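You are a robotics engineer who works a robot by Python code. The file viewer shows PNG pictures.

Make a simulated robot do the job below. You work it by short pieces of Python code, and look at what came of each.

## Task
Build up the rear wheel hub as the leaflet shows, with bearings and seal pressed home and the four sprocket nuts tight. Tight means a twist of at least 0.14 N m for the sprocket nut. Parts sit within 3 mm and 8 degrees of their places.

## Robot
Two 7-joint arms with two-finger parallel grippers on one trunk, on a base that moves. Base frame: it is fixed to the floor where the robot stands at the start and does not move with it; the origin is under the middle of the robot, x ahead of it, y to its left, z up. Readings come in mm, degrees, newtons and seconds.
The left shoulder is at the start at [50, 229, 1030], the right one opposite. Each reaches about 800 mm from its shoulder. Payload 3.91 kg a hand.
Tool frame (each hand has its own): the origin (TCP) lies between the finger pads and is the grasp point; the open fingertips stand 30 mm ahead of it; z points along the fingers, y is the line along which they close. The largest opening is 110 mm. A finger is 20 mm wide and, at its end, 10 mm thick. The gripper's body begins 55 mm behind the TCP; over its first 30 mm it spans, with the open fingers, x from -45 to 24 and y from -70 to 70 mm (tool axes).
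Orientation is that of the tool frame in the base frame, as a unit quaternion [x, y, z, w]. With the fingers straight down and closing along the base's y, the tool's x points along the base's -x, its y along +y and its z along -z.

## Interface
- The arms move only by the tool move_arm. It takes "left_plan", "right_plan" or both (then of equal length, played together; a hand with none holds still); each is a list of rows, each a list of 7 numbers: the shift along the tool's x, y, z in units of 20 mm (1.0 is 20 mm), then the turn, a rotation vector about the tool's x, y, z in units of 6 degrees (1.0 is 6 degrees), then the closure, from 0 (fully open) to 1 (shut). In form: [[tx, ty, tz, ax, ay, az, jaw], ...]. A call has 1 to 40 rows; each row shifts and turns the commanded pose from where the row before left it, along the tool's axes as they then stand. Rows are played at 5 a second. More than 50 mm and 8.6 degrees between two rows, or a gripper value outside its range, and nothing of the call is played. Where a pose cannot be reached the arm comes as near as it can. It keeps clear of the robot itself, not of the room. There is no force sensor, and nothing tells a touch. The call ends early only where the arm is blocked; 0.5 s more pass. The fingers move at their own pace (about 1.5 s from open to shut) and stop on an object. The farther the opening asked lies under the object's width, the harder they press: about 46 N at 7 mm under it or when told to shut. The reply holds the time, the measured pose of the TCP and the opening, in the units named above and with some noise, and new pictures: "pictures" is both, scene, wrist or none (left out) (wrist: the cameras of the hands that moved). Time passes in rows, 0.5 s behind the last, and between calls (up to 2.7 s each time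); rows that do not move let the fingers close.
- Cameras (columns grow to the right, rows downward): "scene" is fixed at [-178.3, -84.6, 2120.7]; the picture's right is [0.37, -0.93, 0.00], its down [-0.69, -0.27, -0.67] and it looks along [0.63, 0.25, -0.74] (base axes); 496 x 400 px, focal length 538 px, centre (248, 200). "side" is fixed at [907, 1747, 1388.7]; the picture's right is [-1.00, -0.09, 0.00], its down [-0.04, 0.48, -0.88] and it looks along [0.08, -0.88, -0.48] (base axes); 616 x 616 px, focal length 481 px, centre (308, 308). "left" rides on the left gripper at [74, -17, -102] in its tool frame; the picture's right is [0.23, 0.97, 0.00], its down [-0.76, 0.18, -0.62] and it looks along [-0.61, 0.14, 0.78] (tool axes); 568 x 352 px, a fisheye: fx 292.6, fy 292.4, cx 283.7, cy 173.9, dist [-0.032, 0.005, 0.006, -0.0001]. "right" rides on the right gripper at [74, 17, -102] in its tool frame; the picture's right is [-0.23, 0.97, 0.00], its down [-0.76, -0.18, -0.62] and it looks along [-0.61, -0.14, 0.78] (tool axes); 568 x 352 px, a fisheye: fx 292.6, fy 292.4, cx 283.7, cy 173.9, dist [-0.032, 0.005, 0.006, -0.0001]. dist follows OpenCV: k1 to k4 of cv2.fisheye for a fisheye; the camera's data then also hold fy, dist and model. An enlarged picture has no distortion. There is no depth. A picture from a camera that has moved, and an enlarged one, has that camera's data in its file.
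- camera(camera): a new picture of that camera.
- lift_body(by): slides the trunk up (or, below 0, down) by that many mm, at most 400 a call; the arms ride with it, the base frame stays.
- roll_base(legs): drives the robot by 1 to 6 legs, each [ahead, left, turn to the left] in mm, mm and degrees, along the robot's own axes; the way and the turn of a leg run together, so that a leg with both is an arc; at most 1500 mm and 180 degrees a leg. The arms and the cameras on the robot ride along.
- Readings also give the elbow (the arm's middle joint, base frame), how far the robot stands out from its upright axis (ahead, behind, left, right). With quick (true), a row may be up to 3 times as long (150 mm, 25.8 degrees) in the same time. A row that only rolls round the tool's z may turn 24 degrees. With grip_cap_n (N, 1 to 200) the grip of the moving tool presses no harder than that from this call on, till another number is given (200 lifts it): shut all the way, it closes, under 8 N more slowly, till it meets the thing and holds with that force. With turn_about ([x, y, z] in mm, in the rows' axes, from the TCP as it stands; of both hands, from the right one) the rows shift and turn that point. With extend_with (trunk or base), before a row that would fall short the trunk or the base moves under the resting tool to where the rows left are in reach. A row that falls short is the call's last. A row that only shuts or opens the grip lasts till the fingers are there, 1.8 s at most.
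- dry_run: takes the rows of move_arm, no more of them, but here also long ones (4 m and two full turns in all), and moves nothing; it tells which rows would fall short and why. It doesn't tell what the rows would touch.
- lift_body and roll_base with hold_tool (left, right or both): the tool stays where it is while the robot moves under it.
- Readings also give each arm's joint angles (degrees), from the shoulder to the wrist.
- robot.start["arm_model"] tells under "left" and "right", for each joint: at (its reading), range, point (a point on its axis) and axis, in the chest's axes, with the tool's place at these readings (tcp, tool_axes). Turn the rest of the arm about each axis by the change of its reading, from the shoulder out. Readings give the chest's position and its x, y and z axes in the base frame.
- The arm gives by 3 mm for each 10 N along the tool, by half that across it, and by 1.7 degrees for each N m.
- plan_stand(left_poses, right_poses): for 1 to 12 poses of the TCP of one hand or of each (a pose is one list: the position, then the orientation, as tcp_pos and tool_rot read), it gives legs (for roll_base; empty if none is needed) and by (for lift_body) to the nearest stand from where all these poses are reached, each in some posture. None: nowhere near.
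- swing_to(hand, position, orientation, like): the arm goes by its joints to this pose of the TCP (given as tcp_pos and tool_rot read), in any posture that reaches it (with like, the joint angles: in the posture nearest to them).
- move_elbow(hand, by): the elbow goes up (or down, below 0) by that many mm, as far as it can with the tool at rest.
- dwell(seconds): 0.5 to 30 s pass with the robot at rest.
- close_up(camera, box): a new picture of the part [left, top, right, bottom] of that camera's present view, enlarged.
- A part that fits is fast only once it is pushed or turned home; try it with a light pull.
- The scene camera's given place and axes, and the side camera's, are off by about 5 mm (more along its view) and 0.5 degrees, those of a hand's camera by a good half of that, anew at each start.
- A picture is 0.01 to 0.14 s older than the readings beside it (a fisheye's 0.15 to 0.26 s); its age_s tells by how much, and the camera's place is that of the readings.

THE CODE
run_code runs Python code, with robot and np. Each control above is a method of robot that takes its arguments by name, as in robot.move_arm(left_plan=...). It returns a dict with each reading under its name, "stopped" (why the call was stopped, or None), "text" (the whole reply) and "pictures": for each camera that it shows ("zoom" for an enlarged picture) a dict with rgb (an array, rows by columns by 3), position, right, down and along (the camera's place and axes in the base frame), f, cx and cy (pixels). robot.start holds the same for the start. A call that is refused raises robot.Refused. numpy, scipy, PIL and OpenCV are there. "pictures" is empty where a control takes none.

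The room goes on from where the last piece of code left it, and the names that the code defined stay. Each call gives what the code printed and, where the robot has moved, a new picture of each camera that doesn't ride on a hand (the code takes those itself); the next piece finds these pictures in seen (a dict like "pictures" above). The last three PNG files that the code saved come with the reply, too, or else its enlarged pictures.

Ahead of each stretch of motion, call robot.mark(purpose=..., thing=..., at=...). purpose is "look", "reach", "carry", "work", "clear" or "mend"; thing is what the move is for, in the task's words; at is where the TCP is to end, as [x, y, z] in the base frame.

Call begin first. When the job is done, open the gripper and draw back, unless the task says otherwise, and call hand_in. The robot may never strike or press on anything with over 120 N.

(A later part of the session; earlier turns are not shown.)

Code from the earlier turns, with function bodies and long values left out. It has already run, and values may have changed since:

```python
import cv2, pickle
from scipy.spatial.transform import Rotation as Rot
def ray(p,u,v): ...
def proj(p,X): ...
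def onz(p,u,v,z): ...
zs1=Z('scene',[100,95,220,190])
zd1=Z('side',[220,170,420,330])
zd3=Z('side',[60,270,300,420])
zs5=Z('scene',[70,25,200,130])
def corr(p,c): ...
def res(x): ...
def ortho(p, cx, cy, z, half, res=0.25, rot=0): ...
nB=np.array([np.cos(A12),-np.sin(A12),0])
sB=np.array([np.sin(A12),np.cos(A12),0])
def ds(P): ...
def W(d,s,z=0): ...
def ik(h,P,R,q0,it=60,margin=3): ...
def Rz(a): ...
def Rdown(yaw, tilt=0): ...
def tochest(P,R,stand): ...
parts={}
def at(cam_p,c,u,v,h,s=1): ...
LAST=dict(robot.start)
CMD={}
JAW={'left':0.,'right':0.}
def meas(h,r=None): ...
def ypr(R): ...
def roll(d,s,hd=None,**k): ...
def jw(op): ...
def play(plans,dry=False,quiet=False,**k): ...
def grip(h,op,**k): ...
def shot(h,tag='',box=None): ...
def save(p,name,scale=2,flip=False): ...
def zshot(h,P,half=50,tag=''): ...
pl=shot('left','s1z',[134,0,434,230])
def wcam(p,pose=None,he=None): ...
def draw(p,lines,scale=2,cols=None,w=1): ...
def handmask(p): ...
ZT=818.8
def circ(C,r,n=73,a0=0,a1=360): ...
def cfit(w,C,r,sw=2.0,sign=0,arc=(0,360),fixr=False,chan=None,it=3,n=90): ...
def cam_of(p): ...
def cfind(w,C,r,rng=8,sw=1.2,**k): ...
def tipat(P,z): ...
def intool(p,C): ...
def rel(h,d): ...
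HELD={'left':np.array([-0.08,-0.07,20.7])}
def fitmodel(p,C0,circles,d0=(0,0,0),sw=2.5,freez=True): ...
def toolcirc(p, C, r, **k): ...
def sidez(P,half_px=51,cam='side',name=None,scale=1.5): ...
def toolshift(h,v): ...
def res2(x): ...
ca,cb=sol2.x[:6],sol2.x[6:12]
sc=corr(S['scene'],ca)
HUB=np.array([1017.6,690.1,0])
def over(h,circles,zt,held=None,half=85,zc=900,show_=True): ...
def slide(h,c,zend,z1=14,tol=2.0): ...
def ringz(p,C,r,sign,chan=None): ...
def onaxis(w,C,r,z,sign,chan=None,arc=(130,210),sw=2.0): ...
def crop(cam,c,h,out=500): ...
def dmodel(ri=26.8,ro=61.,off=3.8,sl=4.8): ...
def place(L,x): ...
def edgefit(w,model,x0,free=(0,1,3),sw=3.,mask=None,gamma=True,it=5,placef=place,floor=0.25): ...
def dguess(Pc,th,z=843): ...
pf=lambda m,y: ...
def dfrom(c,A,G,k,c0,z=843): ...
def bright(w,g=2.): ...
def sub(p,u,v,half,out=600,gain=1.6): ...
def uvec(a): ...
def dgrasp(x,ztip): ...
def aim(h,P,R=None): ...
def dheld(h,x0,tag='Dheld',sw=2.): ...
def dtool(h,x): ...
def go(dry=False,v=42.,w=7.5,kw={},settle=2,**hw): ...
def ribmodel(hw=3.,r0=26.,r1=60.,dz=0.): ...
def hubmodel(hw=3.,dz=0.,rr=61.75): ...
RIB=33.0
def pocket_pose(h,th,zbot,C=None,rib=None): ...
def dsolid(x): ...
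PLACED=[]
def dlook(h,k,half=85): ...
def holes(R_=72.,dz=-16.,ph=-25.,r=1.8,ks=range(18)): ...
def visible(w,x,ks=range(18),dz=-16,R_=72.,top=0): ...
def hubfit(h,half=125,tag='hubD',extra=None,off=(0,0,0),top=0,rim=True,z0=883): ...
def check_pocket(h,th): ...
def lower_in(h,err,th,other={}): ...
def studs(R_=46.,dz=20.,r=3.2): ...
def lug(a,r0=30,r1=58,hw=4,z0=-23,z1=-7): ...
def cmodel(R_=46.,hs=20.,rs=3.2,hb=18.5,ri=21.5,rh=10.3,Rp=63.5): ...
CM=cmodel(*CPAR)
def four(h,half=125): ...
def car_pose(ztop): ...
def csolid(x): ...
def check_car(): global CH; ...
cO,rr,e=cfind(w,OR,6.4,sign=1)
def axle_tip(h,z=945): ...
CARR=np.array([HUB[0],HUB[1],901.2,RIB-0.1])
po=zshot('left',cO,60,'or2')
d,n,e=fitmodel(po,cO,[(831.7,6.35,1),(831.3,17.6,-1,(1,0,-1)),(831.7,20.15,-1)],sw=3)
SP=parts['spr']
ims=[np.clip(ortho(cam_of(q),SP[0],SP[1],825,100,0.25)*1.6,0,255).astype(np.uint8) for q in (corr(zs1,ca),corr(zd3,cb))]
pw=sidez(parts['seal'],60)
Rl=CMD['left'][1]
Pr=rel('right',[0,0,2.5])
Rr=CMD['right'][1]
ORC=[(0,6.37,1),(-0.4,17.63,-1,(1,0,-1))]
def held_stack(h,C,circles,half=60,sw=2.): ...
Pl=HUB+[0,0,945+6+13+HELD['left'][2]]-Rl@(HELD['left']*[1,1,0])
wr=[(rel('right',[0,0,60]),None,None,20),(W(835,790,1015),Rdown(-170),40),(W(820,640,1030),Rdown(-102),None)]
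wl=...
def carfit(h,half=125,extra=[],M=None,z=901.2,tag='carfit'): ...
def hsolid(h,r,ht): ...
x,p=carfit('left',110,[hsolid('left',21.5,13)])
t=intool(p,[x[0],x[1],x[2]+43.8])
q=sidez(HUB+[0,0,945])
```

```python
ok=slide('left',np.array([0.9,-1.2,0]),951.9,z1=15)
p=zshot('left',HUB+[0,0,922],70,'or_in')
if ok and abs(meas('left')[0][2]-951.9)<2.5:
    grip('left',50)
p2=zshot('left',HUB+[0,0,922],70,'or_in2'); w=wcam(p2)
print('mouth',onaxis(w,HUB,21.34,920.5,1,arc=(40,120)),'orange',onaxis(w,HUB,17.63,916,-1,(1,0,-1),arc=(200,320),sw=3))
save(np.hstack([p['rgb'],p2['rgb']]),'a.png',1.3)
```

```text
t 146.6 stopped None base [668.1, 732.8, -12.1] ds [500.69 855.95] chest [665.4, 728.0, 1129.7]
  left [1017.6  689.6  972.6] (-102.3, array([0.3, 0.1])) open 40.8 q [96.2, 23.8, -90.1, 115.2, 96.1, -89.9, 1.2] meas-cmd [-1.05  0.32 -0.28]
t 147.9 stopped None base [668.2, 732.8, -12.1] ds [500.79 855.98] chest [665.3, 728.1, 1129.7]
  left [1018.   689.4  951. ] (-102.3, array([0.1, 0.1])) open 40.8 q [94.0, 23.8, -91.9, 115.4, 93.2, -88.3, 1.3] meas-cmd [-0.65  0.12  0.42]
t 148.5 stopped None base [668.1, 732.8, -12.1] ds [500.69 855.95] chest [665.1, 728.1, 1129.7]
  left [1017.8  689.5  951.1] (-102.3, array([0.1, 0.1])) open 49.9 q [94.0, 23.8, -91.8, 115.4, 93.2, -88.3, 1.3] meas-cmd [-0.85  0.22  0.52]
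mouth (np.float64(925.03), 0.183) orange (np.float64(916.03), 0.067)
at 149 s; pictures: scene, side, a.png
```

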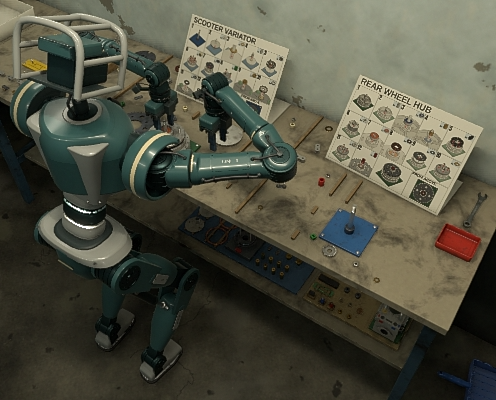

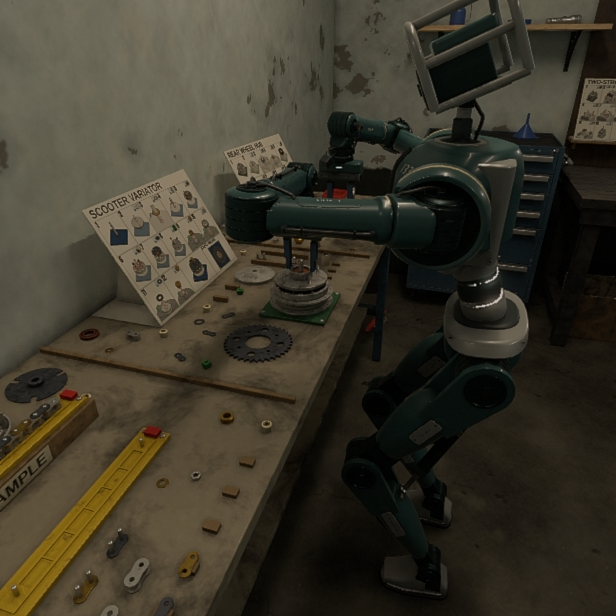

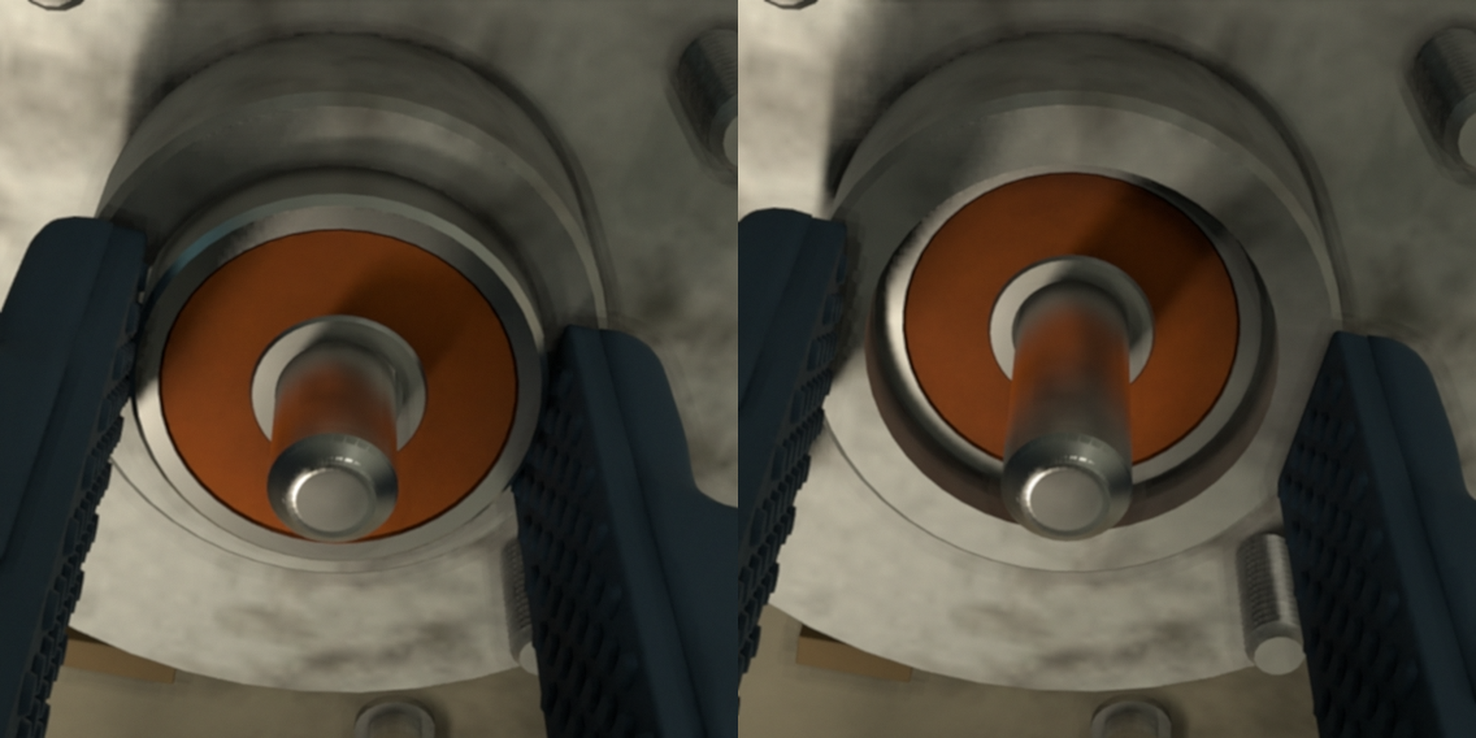

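```python
def seat_depth(h,circles,z0):
    """heights of rings on the axle over the carrier's plate, from one picture"""
    x,p=carfit(h,140,[circ(HUB+[0,0,z],r) for z,r in((915,19),(945,7))],M=CM[:6]); q=zshot(h,HUB+[0,0,918],70,'seat'); w=wcam(q); a=ypr(meas(h)[1])[0]
    out=[]
    for r,sg,ch,arc in circles:
        z,e=onaxis(w,x,r,z0+x[2]-901.2,sg,ch,arc=(a+arc[0],a+arc[1]),sw=2.5); out.append(round(z-x[2],2)); print('ring',r,'over plate',round(z-x[2],2),e)
    return out,q
ORR=[(17.63,-1,(1,0,-1),(155,205)),(8.9,1,(1,0,-1),(130,230))]
o,q=seat_depth('left',ORR,915.5)
robot.mark(purpose='work',thing='orange bearing',at=[1017.6,690.1,944])
P,R=rel('left',[0,-0.3,2]),CMD['left'][1]
play({'left':[(P,R,JAW['left']),(P,R,jw(16))]},quiet=True)
go(left=[(P+[0,0,-8],None,None,4),(P+[0,0,-27],None,None,3.5)])
o,q2=seat_depth('left',ORR,914.5); save(np.hstack([q['rgb'],q2['rgb']]),'b.png',1.3)
```

```text
carrier [1017.42  688.91  901.32   32.82] 110 0.065
ring 17.63 over plate 12.08 0.053
ring 8.9 over plate 11.83 0.067
t 151.7 stopped None base [668.1, 732.9, -12.1] ds [500.67 856.05] chest [663.2, 729.5, 1132.7]
  left [1018.3  688.8  943.9] (-102.3, array([ 0.1, -0.1])) open 16.2 q [93.1, 23.7, -92.9, 115.0, 91.8, -87.2, 1.0] meas-cmd [-0.35 -0.18 18.32]
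carrier [1017.8   688.99  901.17   32.9 ] 94 0.082
ring 17.63 over plate 13.07 0.297
ring 8.9 over plate 11.17 0.026
at 152 s; pictures: scene, side, a.png, b.png
```

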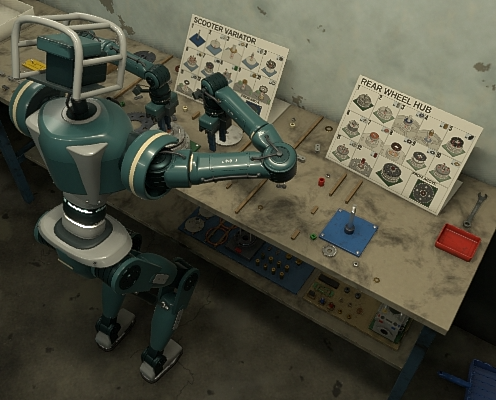

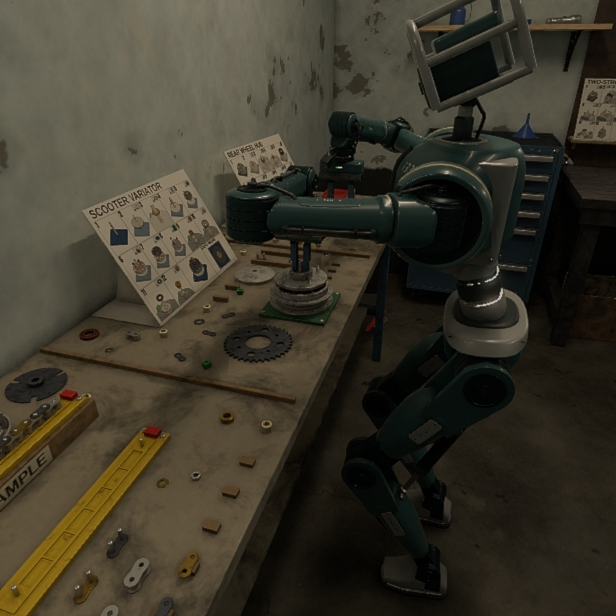

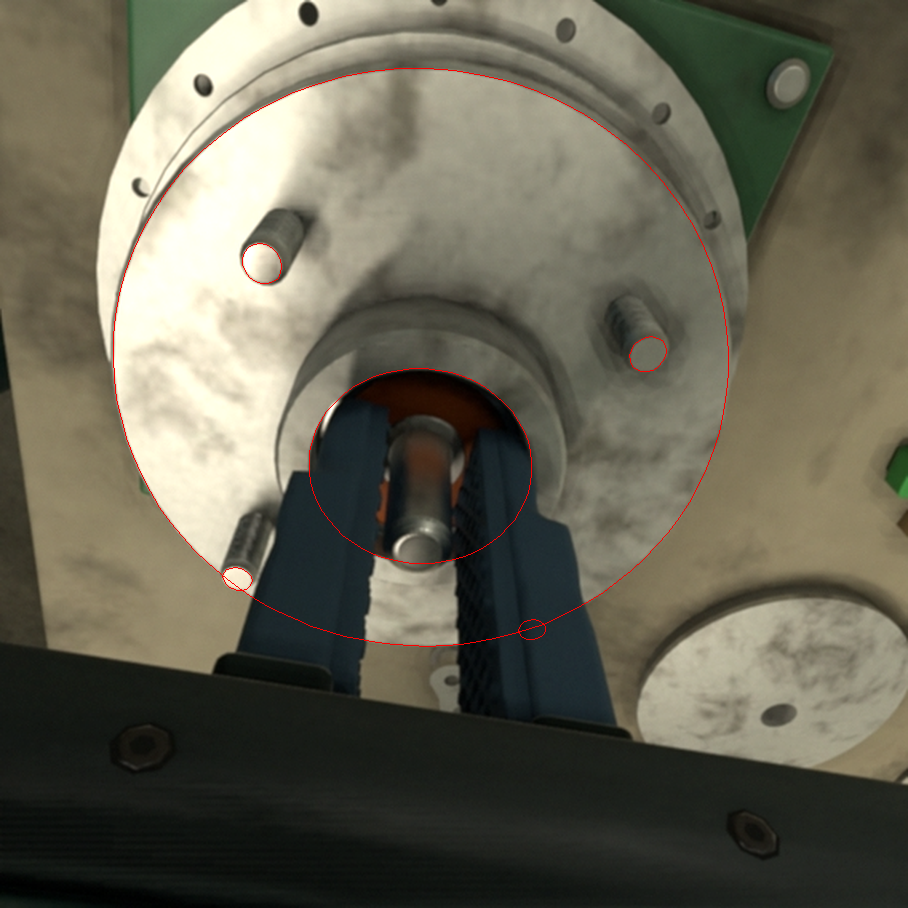

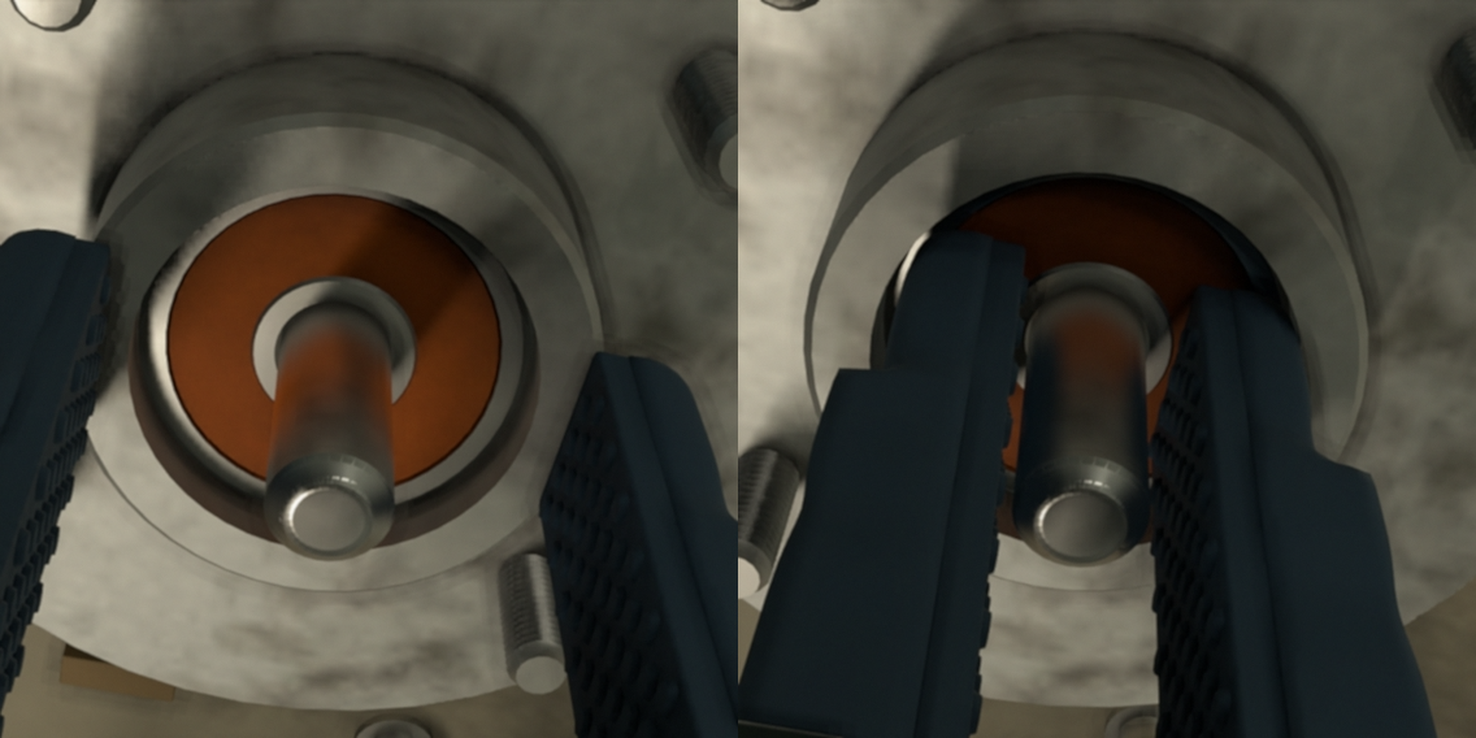

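```python
go(left=[(rel('left',[0,0,-5]),None,None,3)])
o,q2=seat_depth('left',ORR[1:],913)
robot.mark(purpose='clear',thing='orange bearing',at=[1017.6,690.1,1000])
go(left=[(rel('left',[0,0,24]),None,None,12),(rel('left',[0,0,50]),None,60,14)])
o,q3=seat_depth('left',ORR+[(17.63,-1,(1,0,-1),(-60,60))],913); save(np.hstack([q2['rgb'],q3['rgb']]),'b.png',1.3)
w=wcam(q); print('before, far arc',onaxis(w,[1017.42,688.91],17.63,913.5,-1,(1,0,-1),arc=(-102-70,-102-35)),onaxis(w,[1017.42,688.91],17.63,913.5,-1,(1,0,-1),arc=(-102+35,-102+70)))
```

```text
t 152.6 stopped None base [668.1, 732.9, -12.1] ds [500.67 856.05] chest [662.7, 729.7, 1132.7]
  left [1018.3  688.8  943.8] (-102.3, array([ 0.1, -0.1])) open 16.2 q [93.0, 23.6, -92.9, 114.9, 91.8, -87.2, 0.9] meas-cmd [-0.35 -0.18 23.22]
carrier [1017.78  689.    901.08   32.91] 93 0.079
ring 8.9 over plate 11.17 0.03
t 154.1 stopped None base [668.1, 732.8, -12.1] ds [500.69 855.95] chest [666.1, 730.6, 1132.4]
  left [1017.5  689.4  970.7] (-102.3, array([-0.1, -0.1])) open 23.0 q [95.3, 23.8, -90.1, 115.1, 95.4, -89.8, 1.1] meas-cmd [-1.15  0.42  0.12]
carrier [1017.79  689.25  902.07   32.09] 79 0.27
ring 17.63 over plate 11.94 0.296
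ring 8.9 over plate 13.73 0.133
ring 17.63 over plate 11.29 0.252
before, far arc (np.float64(914.4), 0.082) (np.float64(913.6), 0.038)
at 156 s; pictures: scene, side, a.png, b.png
```

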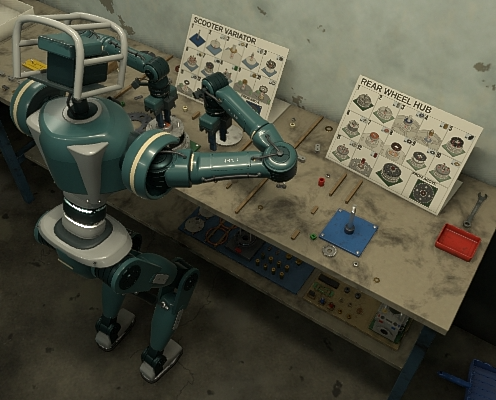

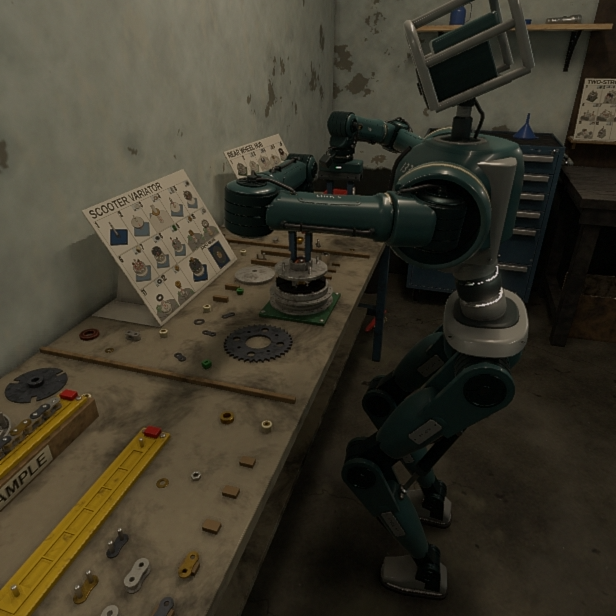

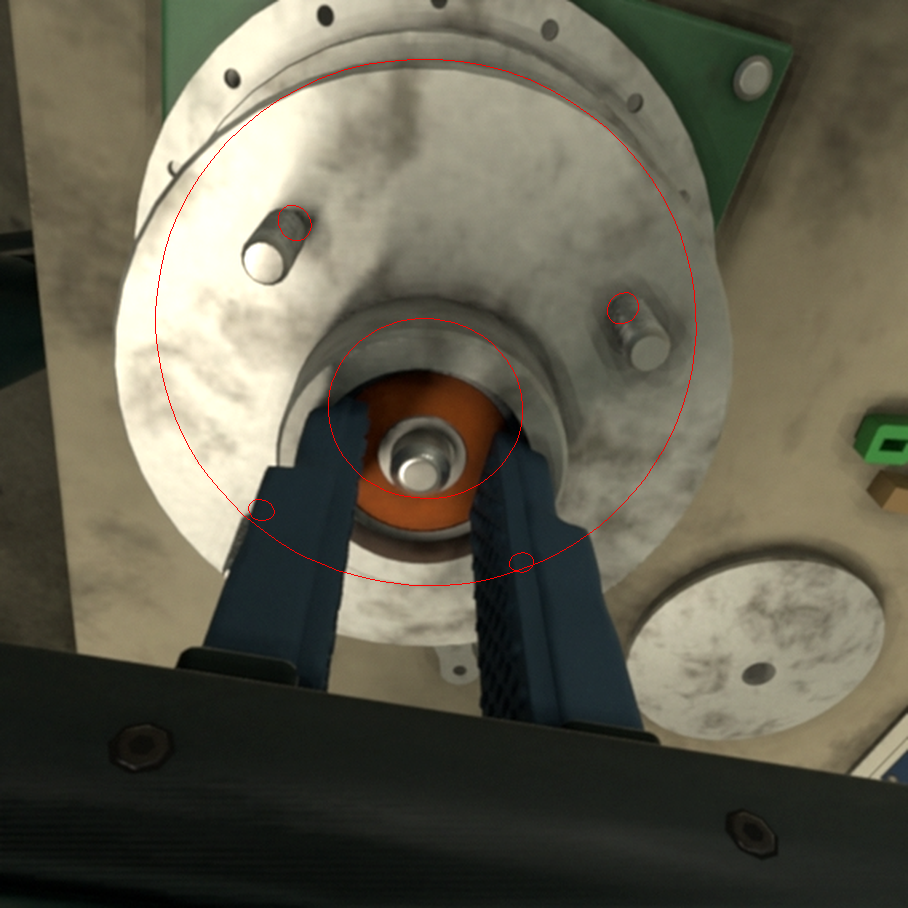

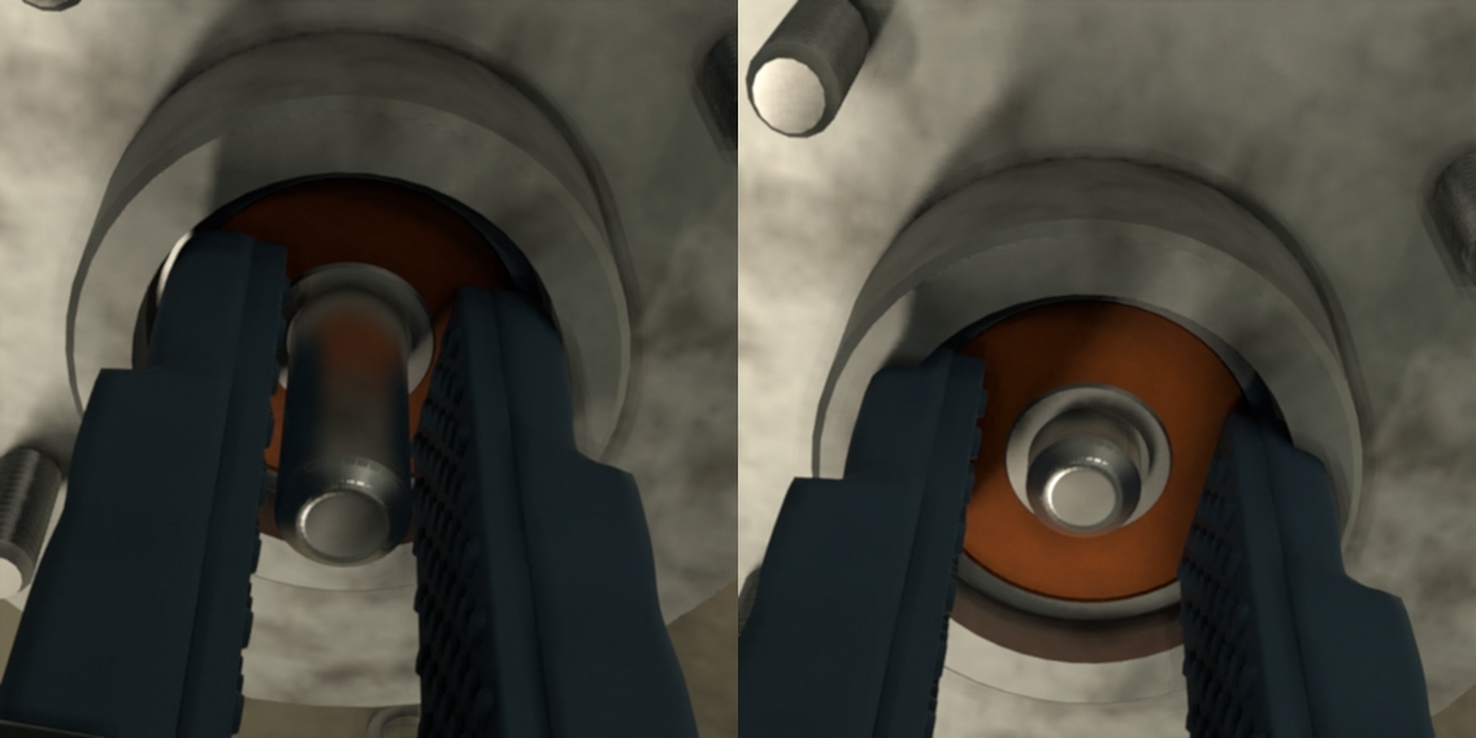

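```python
CM2=CM[:6]
def check_car2(h,x0):
    P,R=meas(h); pc_=zshot(h,x0[:3],140,'c_car'); w=wcam(pc_); m=handmask(pc_)
    x,n,e=edgefit(w,CM2,x0,free=(0,1,2,3),sw=2,mask=m); print('carrier',x,n,e)
    def pf6(M,y):
        Rr=Rot.from_euler('xy',y[4:6],degrees=True).as_matrix()@Rz(y[3]); return [l@Rr.T+y[:3] for l in M]
    y,n,e=edgefit(w,CM2,np.r_[x,0,0],free=range(6),sw=0.8,mask=m,placef=pf6); print('with tilt',y,n,e)
    xh,p=hubfit(h,110,extra=[csolid(x)]+[dsolid(q) for q in PLACED],off=-45*uvec(ypr(R)[0]),rim=False)
    err=np.r_[xh[:2]-x[:2],x[2]-xh[2],(xh[3]-x[3]+45)%90-45]; print('to move',err[:2],'plate over rim',round(err[2],2),'to turn',round(err[3],2))
    pt,c,r_,e=axle_tip(h,xh[2]+62.2); print('axle tip',c[:2]-x[:2],r_,e)
    save(np.hstack([draw(bright(wcam(p),1.3),place(p['M'],xh),1.3),draw(bright(w,1.3),place(CM2,x),1.3)]),'a.png',1); return err,x,xh
err,x,xh=check_car2('left',np.array([1017.5,689.4,927.8,32.9]))
q=sidez(HUB+[0,0,905]); save(sub(q,308,308,220,900,2.2),'b.png',1)
```

```text
carrier [1017.4   689.62  927.9    33.09] 110 0.079
with tilt [1017.41  689.62  927.9    33.12    0.08    0.  ] 110 0.072
hub [1017.03  689.14  885.13   32.97] 30 0.033
to move [-0.37 -0.48] plate over rim 42.78 to turn -0.12
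axle tip [-2.7   2.17] 3.4468464856306245 0.2980272875591199
at 160 s; pictures: a.png, b.png
```

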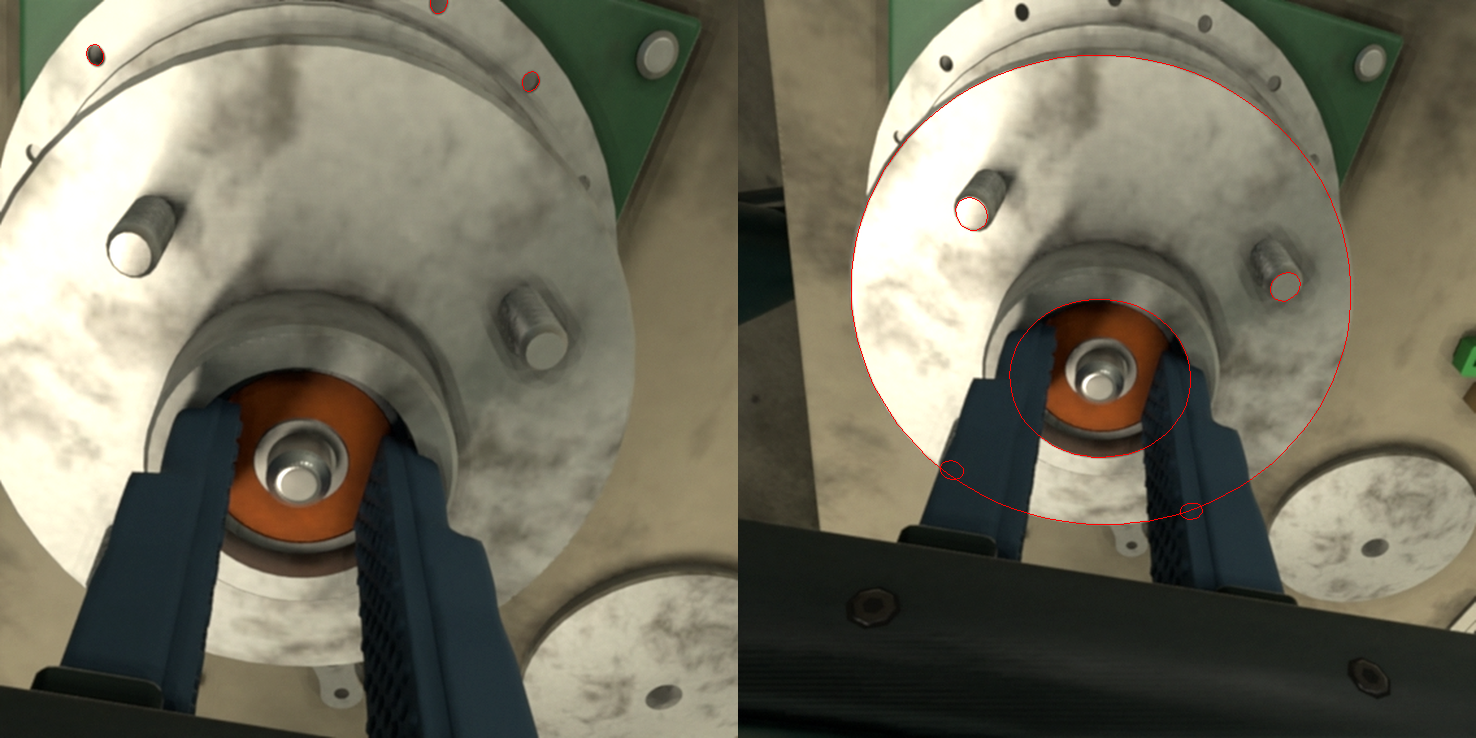

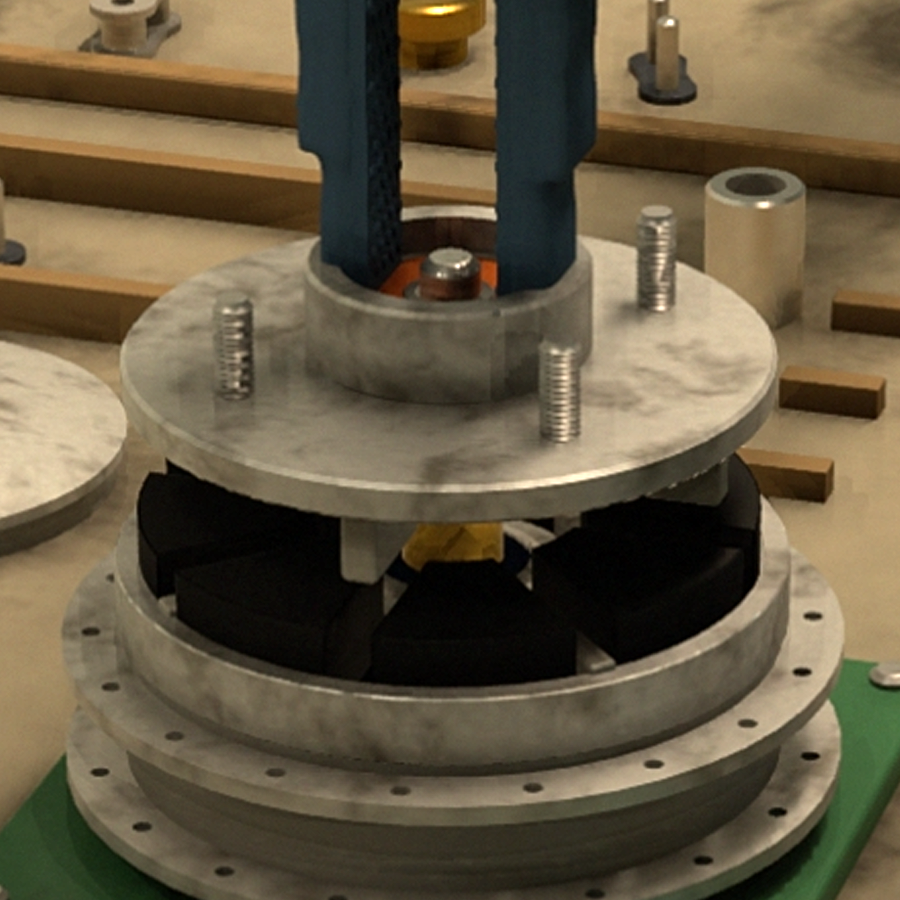

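```python
robot.mark(purpose='mend',thing='sprocket carrier',at=[1017.6,689.5,944])
P=rel('left',[-0.1,-0.1,0]); R=Rz(-0.1)@CMD['left'][1]; z0=meas('left')[0][2]
go(left=[(P+[0,0,-6],R,None,3),(P+[0,0,-14],R,None,2.5)],settle=0)
if z0-meas('left')[0][2]>11.5:
    go(left=[(P+[0,0,-31],R,None,3)])
err,x,xh=check_car2('left',np.array([1017.5,689.4,meas('left')[0][2]-42.8,32.9]))
```

```text
t 162.0 stopped None base [668.2, 732.8, -12.1] ds [500.79 855.98] chest [665.3, 728.8, 1129.3]
  left [1019.   688.5  954.6] (-102.3, array([-0.1, -0.1])) open 24.1 q [95.2, 23.7, -92.2, 115.2, 94.3, -87.9, 1.1] meas-cmd [ 0.45 -0.38 -1.98]
t 164.1 stopped None base [668.1, 732.9, -12.1] ds [500.67 856.05] chest [665.3, 729.4, 1129.8]
  left [1019.1  689.2  944.2] (-102.3, array([ 0.1, -0.1])) open 24.1 q [93.9, 23.6, -93.1, 115.1, 92.6, -87.1, 1.1] meas-cmd [0.55 0.32 4.62]
carrier [1019.13  689.35  901.38   33.25] 109 0.101
with tilt [1019.1   689.34  901.34   33.22    0.06    0.02] 107 0.11
hub [1018.61  689.47  883.24   32.93] 32 0.039
to move [-0.52  0.12] plate over rim 18.14 to turn -0.32
axle tip [1.64 0.41] 3.4460742711851067 0.20596488241466715
at 166 s; pictures: scene, side, a.png
```

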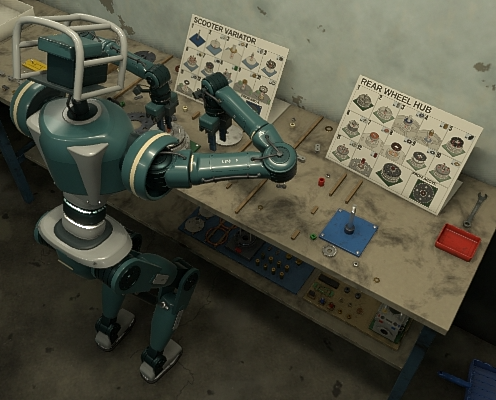

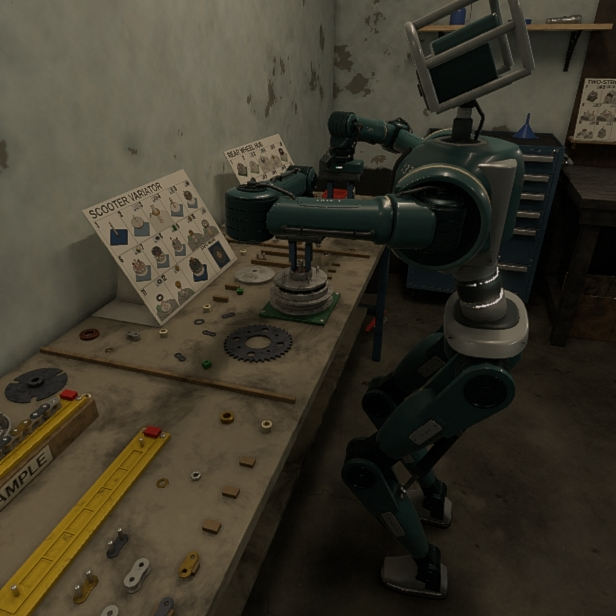

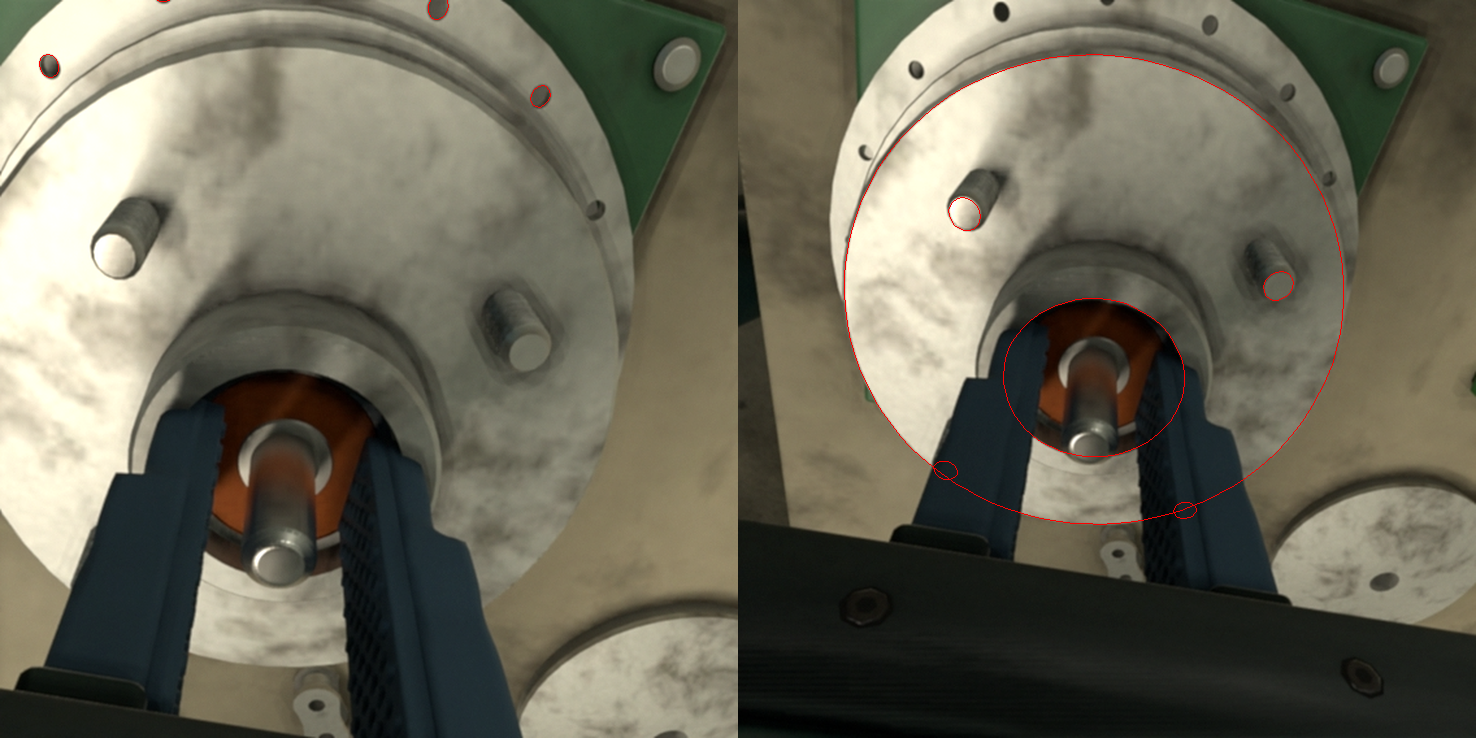

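```python
robot.mark(purpose='mend',thing='orange bearing',at=[1017.6,689.5,944])
grip('left',16)
go(left=[(rel('left',[0,0,-14]),None,None,4)])
o,q2=seat_depth('left',ORR[1:],913)
robot.mark(purpose='clear',thing='orange bearing',at=[1017.6,689.5,990])
go(left=[(rel('left',[0,0,22]),None,None,10),(rel('left',[0,0,60]),None,None,14)])
o,q3=seat_depth('left',ORR+[(17.63,-1,(1,0,-1),(-20,20))],913); save(np.hstack([q2['rgb'],q3['rgb']]),'b.png',1.3)
```

```text
t 166.7 stopped None base [668.1, 732.8, -12.1] ds [500.69 855.95] chest [665.3, 729.3, 1129.7]
  left [1018.8  688.9  944.1] (-102.3, array([ 0.1, -0.1])) open 14.3 q [93.9, 23.6, -93.1, 115.2, 92.6, -87.1, 1.2] meas-cmd [0.25 0.02 4.52]
t 168.6 stopped None base [668.2, 732.8, -12.1] ds [500.79 855.98] chest [663.9, 730.8, 1129.8]
  left [1019.6  688.6  944.3] (-102.3, array([ 0.2, -0.1])) open 17.6 q [93.6, 23.6, -93.0, 114.9, 92.2, -87.2, 0.9] meas-cmd [ 1.05 -0.28 18.72]
carrier [1018.47  689.41  901.45   33.16] 93 0.063
ring 8.9 over plate 11.29 0.041
t 170.5 stopped None base [668.1, 732.8, -12.1] ds [500.69 855.95] chest [664.2, 728.1, 1130.7]
  left [1018.2  690.4  986. ] (-102.5, array([ 0.1, -0.1])) open 18.6 q [97.3, 23.8, -88.6, 114.7, 97.8, -91.1, 0.7] meas-cmd [-0.35  1.52  0.42]
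carrier [1017.78  690.32  901.3    32.86] 110 0.102
ring 17.63 over plate 11.54 0.021
ring 8.9 over plate 11.23 0.06
ring 17.63 over plate 12.23 0.193
at 170 s; pictures: scene, side, a.png, b.png
```

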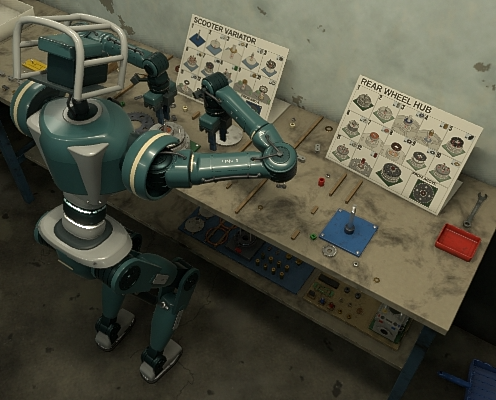

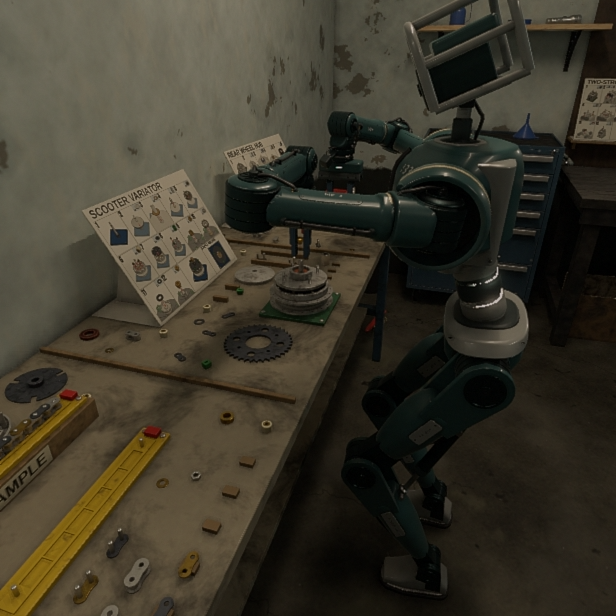

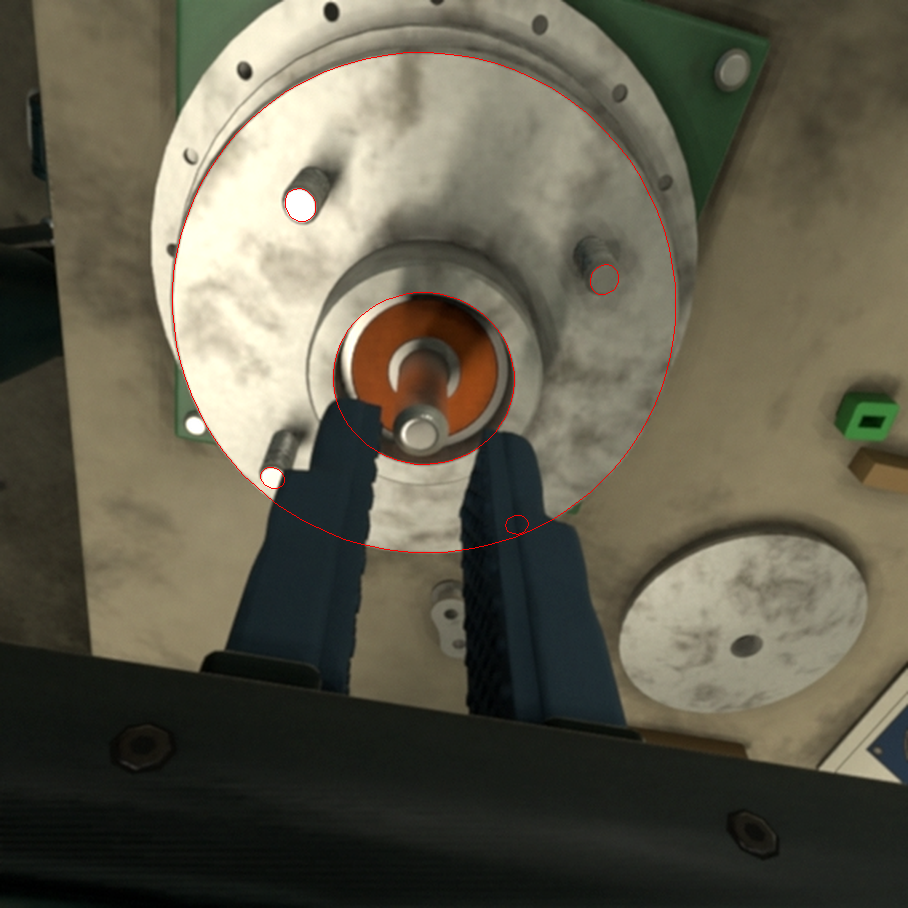

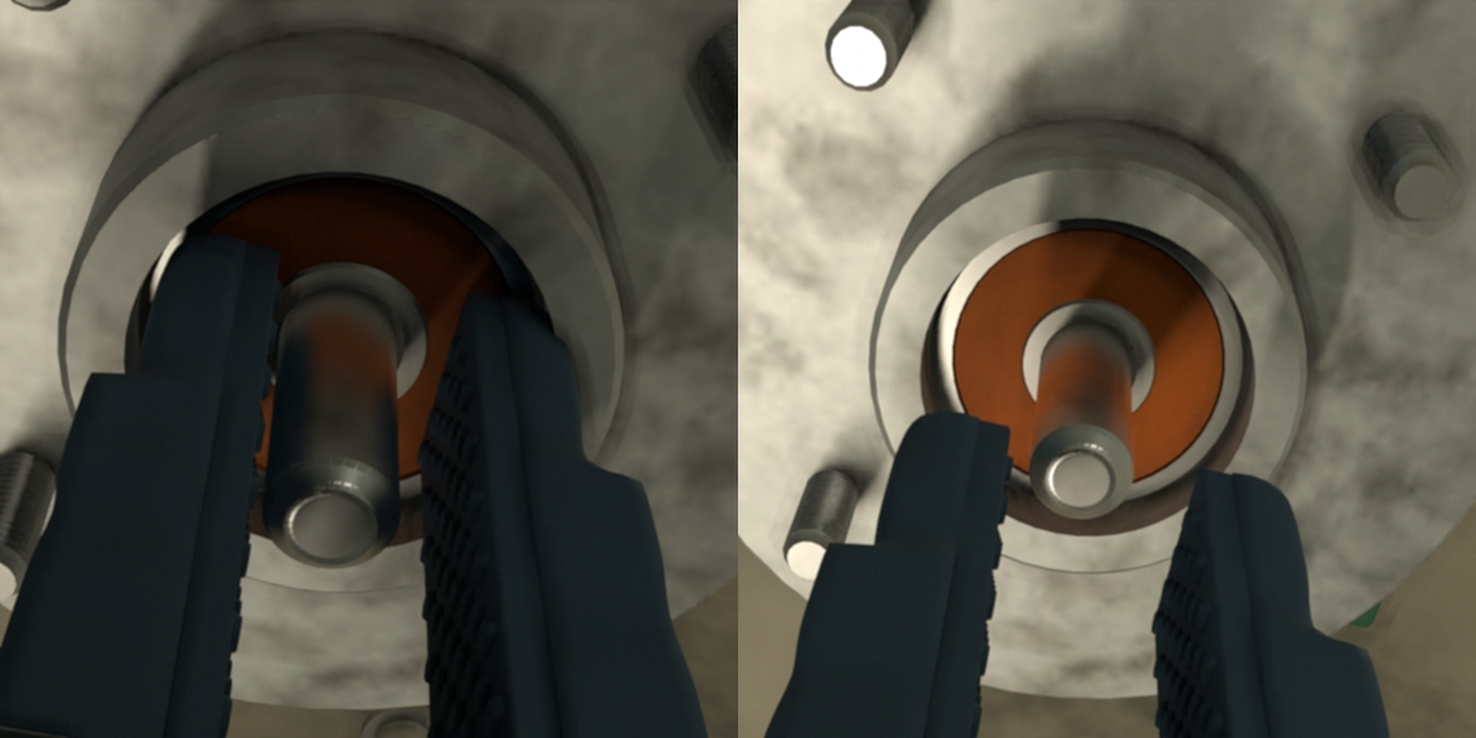

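```python
w=corr(zd1,cb); o1,d1=ray(w,903/2,992/2); _,d2=ray(w,800/2,1228/2); n=np.cross(d1,d2)
for uv in((151/2,210/2),(990/2,692/2)):
    o,d=ray(corr(pl,ca),*uv) if 'hand' not in pl else ray(sc,25,154); P=o+d*((o1-o)@n)/(d@n); print('shelf',P,ds(P))
print('leg',ds(onz(sc,29,203,0)))
SE=parts['seal']; w=pw; c,r_,e=cfind(w,SE,10,sign=1,rng=4); print('seal',c,r_,e,ds(c)); print(cfit(w,c,21,sw=1.5,sign=-1,chan=(1,-1,0)))
SE=c
def IK(h,P,psi,stand,tilt=0):
    q0=np.array(LAST[h+'_joint angles']); p,r=tochest(np.array(P,float),Rdown(psi,tilt),stand)
    best=None
    for j7 in(-100,0,100):
        q0[6]=j7; q,e=ik(h,p,r,q0,it=150)
        if best is None or e<best[1]-0.3: best=(np.round(q),round(e,1))
    return best
for st in((525,995,1130,-52),(535,1000,1100,-57)):
    print(st)
    print(' seal',IK('left',tipat(SE,821),-12,st),'hover',IK('left',tipat(SE,900),-12,st))
    print(' w2',IK('left',tipat(parts['w2'],819),-57,st)); print(' hub',IK('left',HUB+[0,0,950],-12,st))
    print(' spr',IK('left',tipat(SP-50*sB,820),-12,st),IK('left',tipat(SP+50*nB,820),-102,st)); print(' w1',IK('left',tipat(parts['w1'],819),-12,st)); print(' w3',IK('right',tipat(parts['w3'],819),-102,st))
```

```text
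shelf [1248.39 1684.42  255.73] [ 869.9  1907.62]
shelf [1248.39 1684.42  255.73] [ 869.9  1907.62]
leg [ 769.12 1874.78]
seal [1478.85  872.94  825.8 ] 10.422873358320231 0.048794659009155694 [1264.43 1162.  ]
(array([1478.36,  873.71,  825.8 ]), np.float64(21.169383080536754), 0.31940198094929606)
(525, 995, 1130, -52)
 seal (array([ 106.,   62., -143.,   54.,  -59.,   65., -159.]), np.float64(0.0)) hover (array([ 116.,   66., -137.,   57.,  -69.,   77., -155.]), np.float64(0.0))
 w2 (array([  86.,   87., -103.,   83.,   92.,  -74.,  -10.]), np.float64(0.1))
 hub (array([ 99.,  43., -97., 131.,  94., -85., 128.]), np.float64(0.1))
 spr (array([  80.,   76., -104.,  141.,   72.,  -78.,  107.]), np.float64(11.4)) (array([  83.,   91., -106.,  139.,   72.,  -75.,    0.]), np.float64(0.1))
 w1 (array([ -27.,  124.,  -98.,  108., -116.,  -37., -113.]), np.float64(0.1))
 w3 (array([ 79.,  34., -88.,  74., -98.,  83., -90.]), np.float64(0.1))
(535, 1000, 1100, -57)
 seal (array([ -47.,  120.,   -2.,   65.,  -42.,   58., -162.]), np.float64(0.1)) hover (array([ -36.,  130.,  -18.,   66.,  -27.,   62., -169.]), np.float64(0.0))
 w2 (array([  90.,   98., -101.,   90.,   90.,  -79.,   -8.]), np.float64(0.0))
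 hub (array([104.,  47., -95., 135., 100., -87., 132.]), np.float64(0.0))
 spr (array([  84.,   81., -101.,  141.,   82.,  -82.,  106.]), np.float64(36.0)) (array([  87.,   99., -103.,  141.,   80.,  -80.,   -3.]), np.float64(16.5))
 w1 (array([ -23.,  123., -111.,  109., -115.,  -45., -117.]), np.float64(0.0))
 w3 (array([ 82.,  28., -88.,  70., -96.,  86., -93.]), np.float64(0.0))
at 170 s; pictures: none, as the robot has not moved
```

```python
robot.mark(purpose='reach',thing='seal',at=list(map(float,tipat(SE,823))))
go(left=[(rel('left',[0,4,25]),None,None,20),(W(870,1130,1020),Rdown(-35),60)],settle=0)
r=roll(525,995,-52)
wl=[(W(1080,1190,1010),Rdown(-30),None),(W(1225,1175,965),Rdown(-12),None,30),(tipat(SE,880),Rdown(-12),None,18)]
go(dry=True,left=wl)
```

```text
t 173.3 stopped None base [668.1, 732.8, -12.1] ds [500.69 855.95] chest [665.5, 728.6, 1128.7]
  left [1087.1  925.2 1018.6] (-35.5, array([-0.1, -0.2])) open 59.6 q [104.1, 67.9, -90.0, 121.0, 101.5, -98.2, 30.6] meas-cmd [ 0.69  1.35 -1.4 ]
t 175.6 stopped None base [712.8, 860.5, -52.1] ds [517.8  990.17] chest [717.3, 859.7, 1128.1]
  left [1167.1  739.  1018.9] (-75.0, array([ 0.1, -0.1])) open 59.6 q [104.1, 67.7, -90.0, 121.0, 101.4, -98.3, 31.0] meas-cmd [0. 0. 0.]
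  right [ 748.5  475.3 1030.3] (-142.1, array([ 0.2, -0.2])) open 40.4 q [96.8, 59.8, -76.8, 131.7, -74.6, 101.8, -16.1] meas-cmd [0. 0. 0.]
every row is in reach
at 176 s; pictures: scene, side
```

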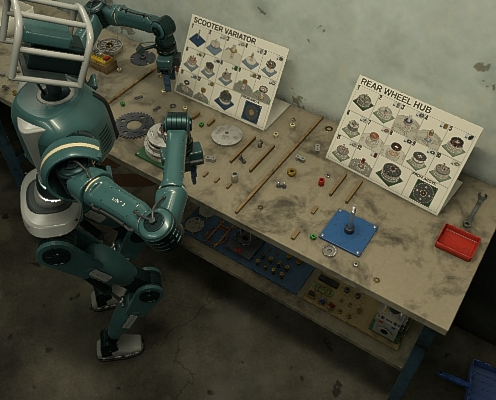

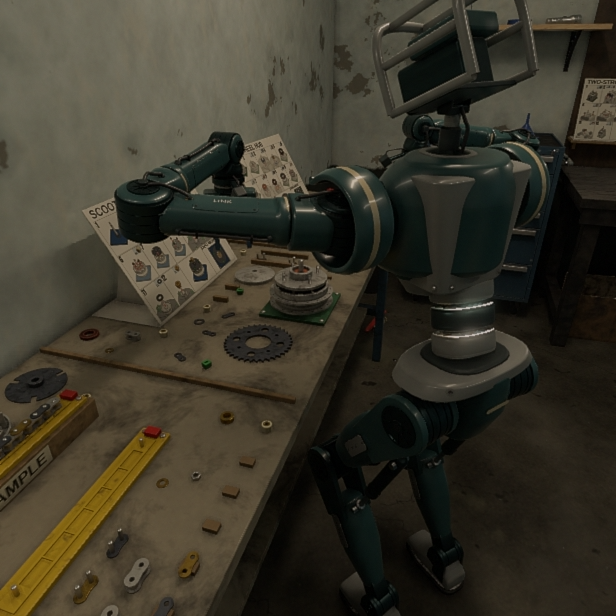

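```python
go(dry=True,left=wl+[(tipat(SE,818),None,None)])
go(left=wl)
ps_=zshot('left',SE,60,'seal'); w=wcam(ps_); c,r_,e=cfind(w,SE,10.4,sign=1,rng=6,chan=(1,0,0)); print(c,r_,e)
pw2=shot('left','sealw',[134,0,434,230])
q=sidez(SE+[0,0,120],130)
save(np.hstack([draw(bright(w,1.5),[circ(c,r_),circ(c,21),circ([c[0],c[1],ZT],21)],1.08),cv2.resize(pw2['rgb'],(613,613)),cv2.resize(bright(q,1.6)['rgb'],(613,613))]),'a.png',1)
```

```text
every row is in reach
t 179.6 stopped None base [712.9, 860.7, -52.1] ds [517.85 990.38] chest [717.4, 860.1, 1128.5]
  left [1478.1  873.1  907.7] (-11.9, array([-0.1,  0. ])) open 59.6 q [89.7, 70.2, -96.2, 56.0, 93.6, -84.7, 25.6] meas-cmd [-0.75  0.16 -2.3 ]
[1477.1   873.16  825.8 ] 10.442238492010235 0.010766323670134526
Traceback (most recent call last):
  File "code94", line 6, in <module>
    q=sidez(SE+[0,0,120],130)
  File "code37", line 9, in sidez
    p=corr(Z(cam,[float(u-half_px),float(v-half_px*k),float(u+half_px),float(v+half_px*k)]),cb if cam=='side' else ca)
           ~^^^^^^^^^^^^^^^^^^^^^^^^^^^^^^^^^^^^^^^^^^^^^^^^^^^^^^^^^^^^^^^^^^^^^^^^^^^^^^^
  File "code6", line 35, in Z
    return robot.close_up(camera=cam,box=box)['pictures']['zoom']
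           ~~~~~~~~~~~~~~^^^^^^^^^^^^^^^^^^^^
Refused: -53.090266090092285 is not a number from 0 to 616
at 180 s; pictures: scene, side, 470_zoom.png, 471_zoom.png
```

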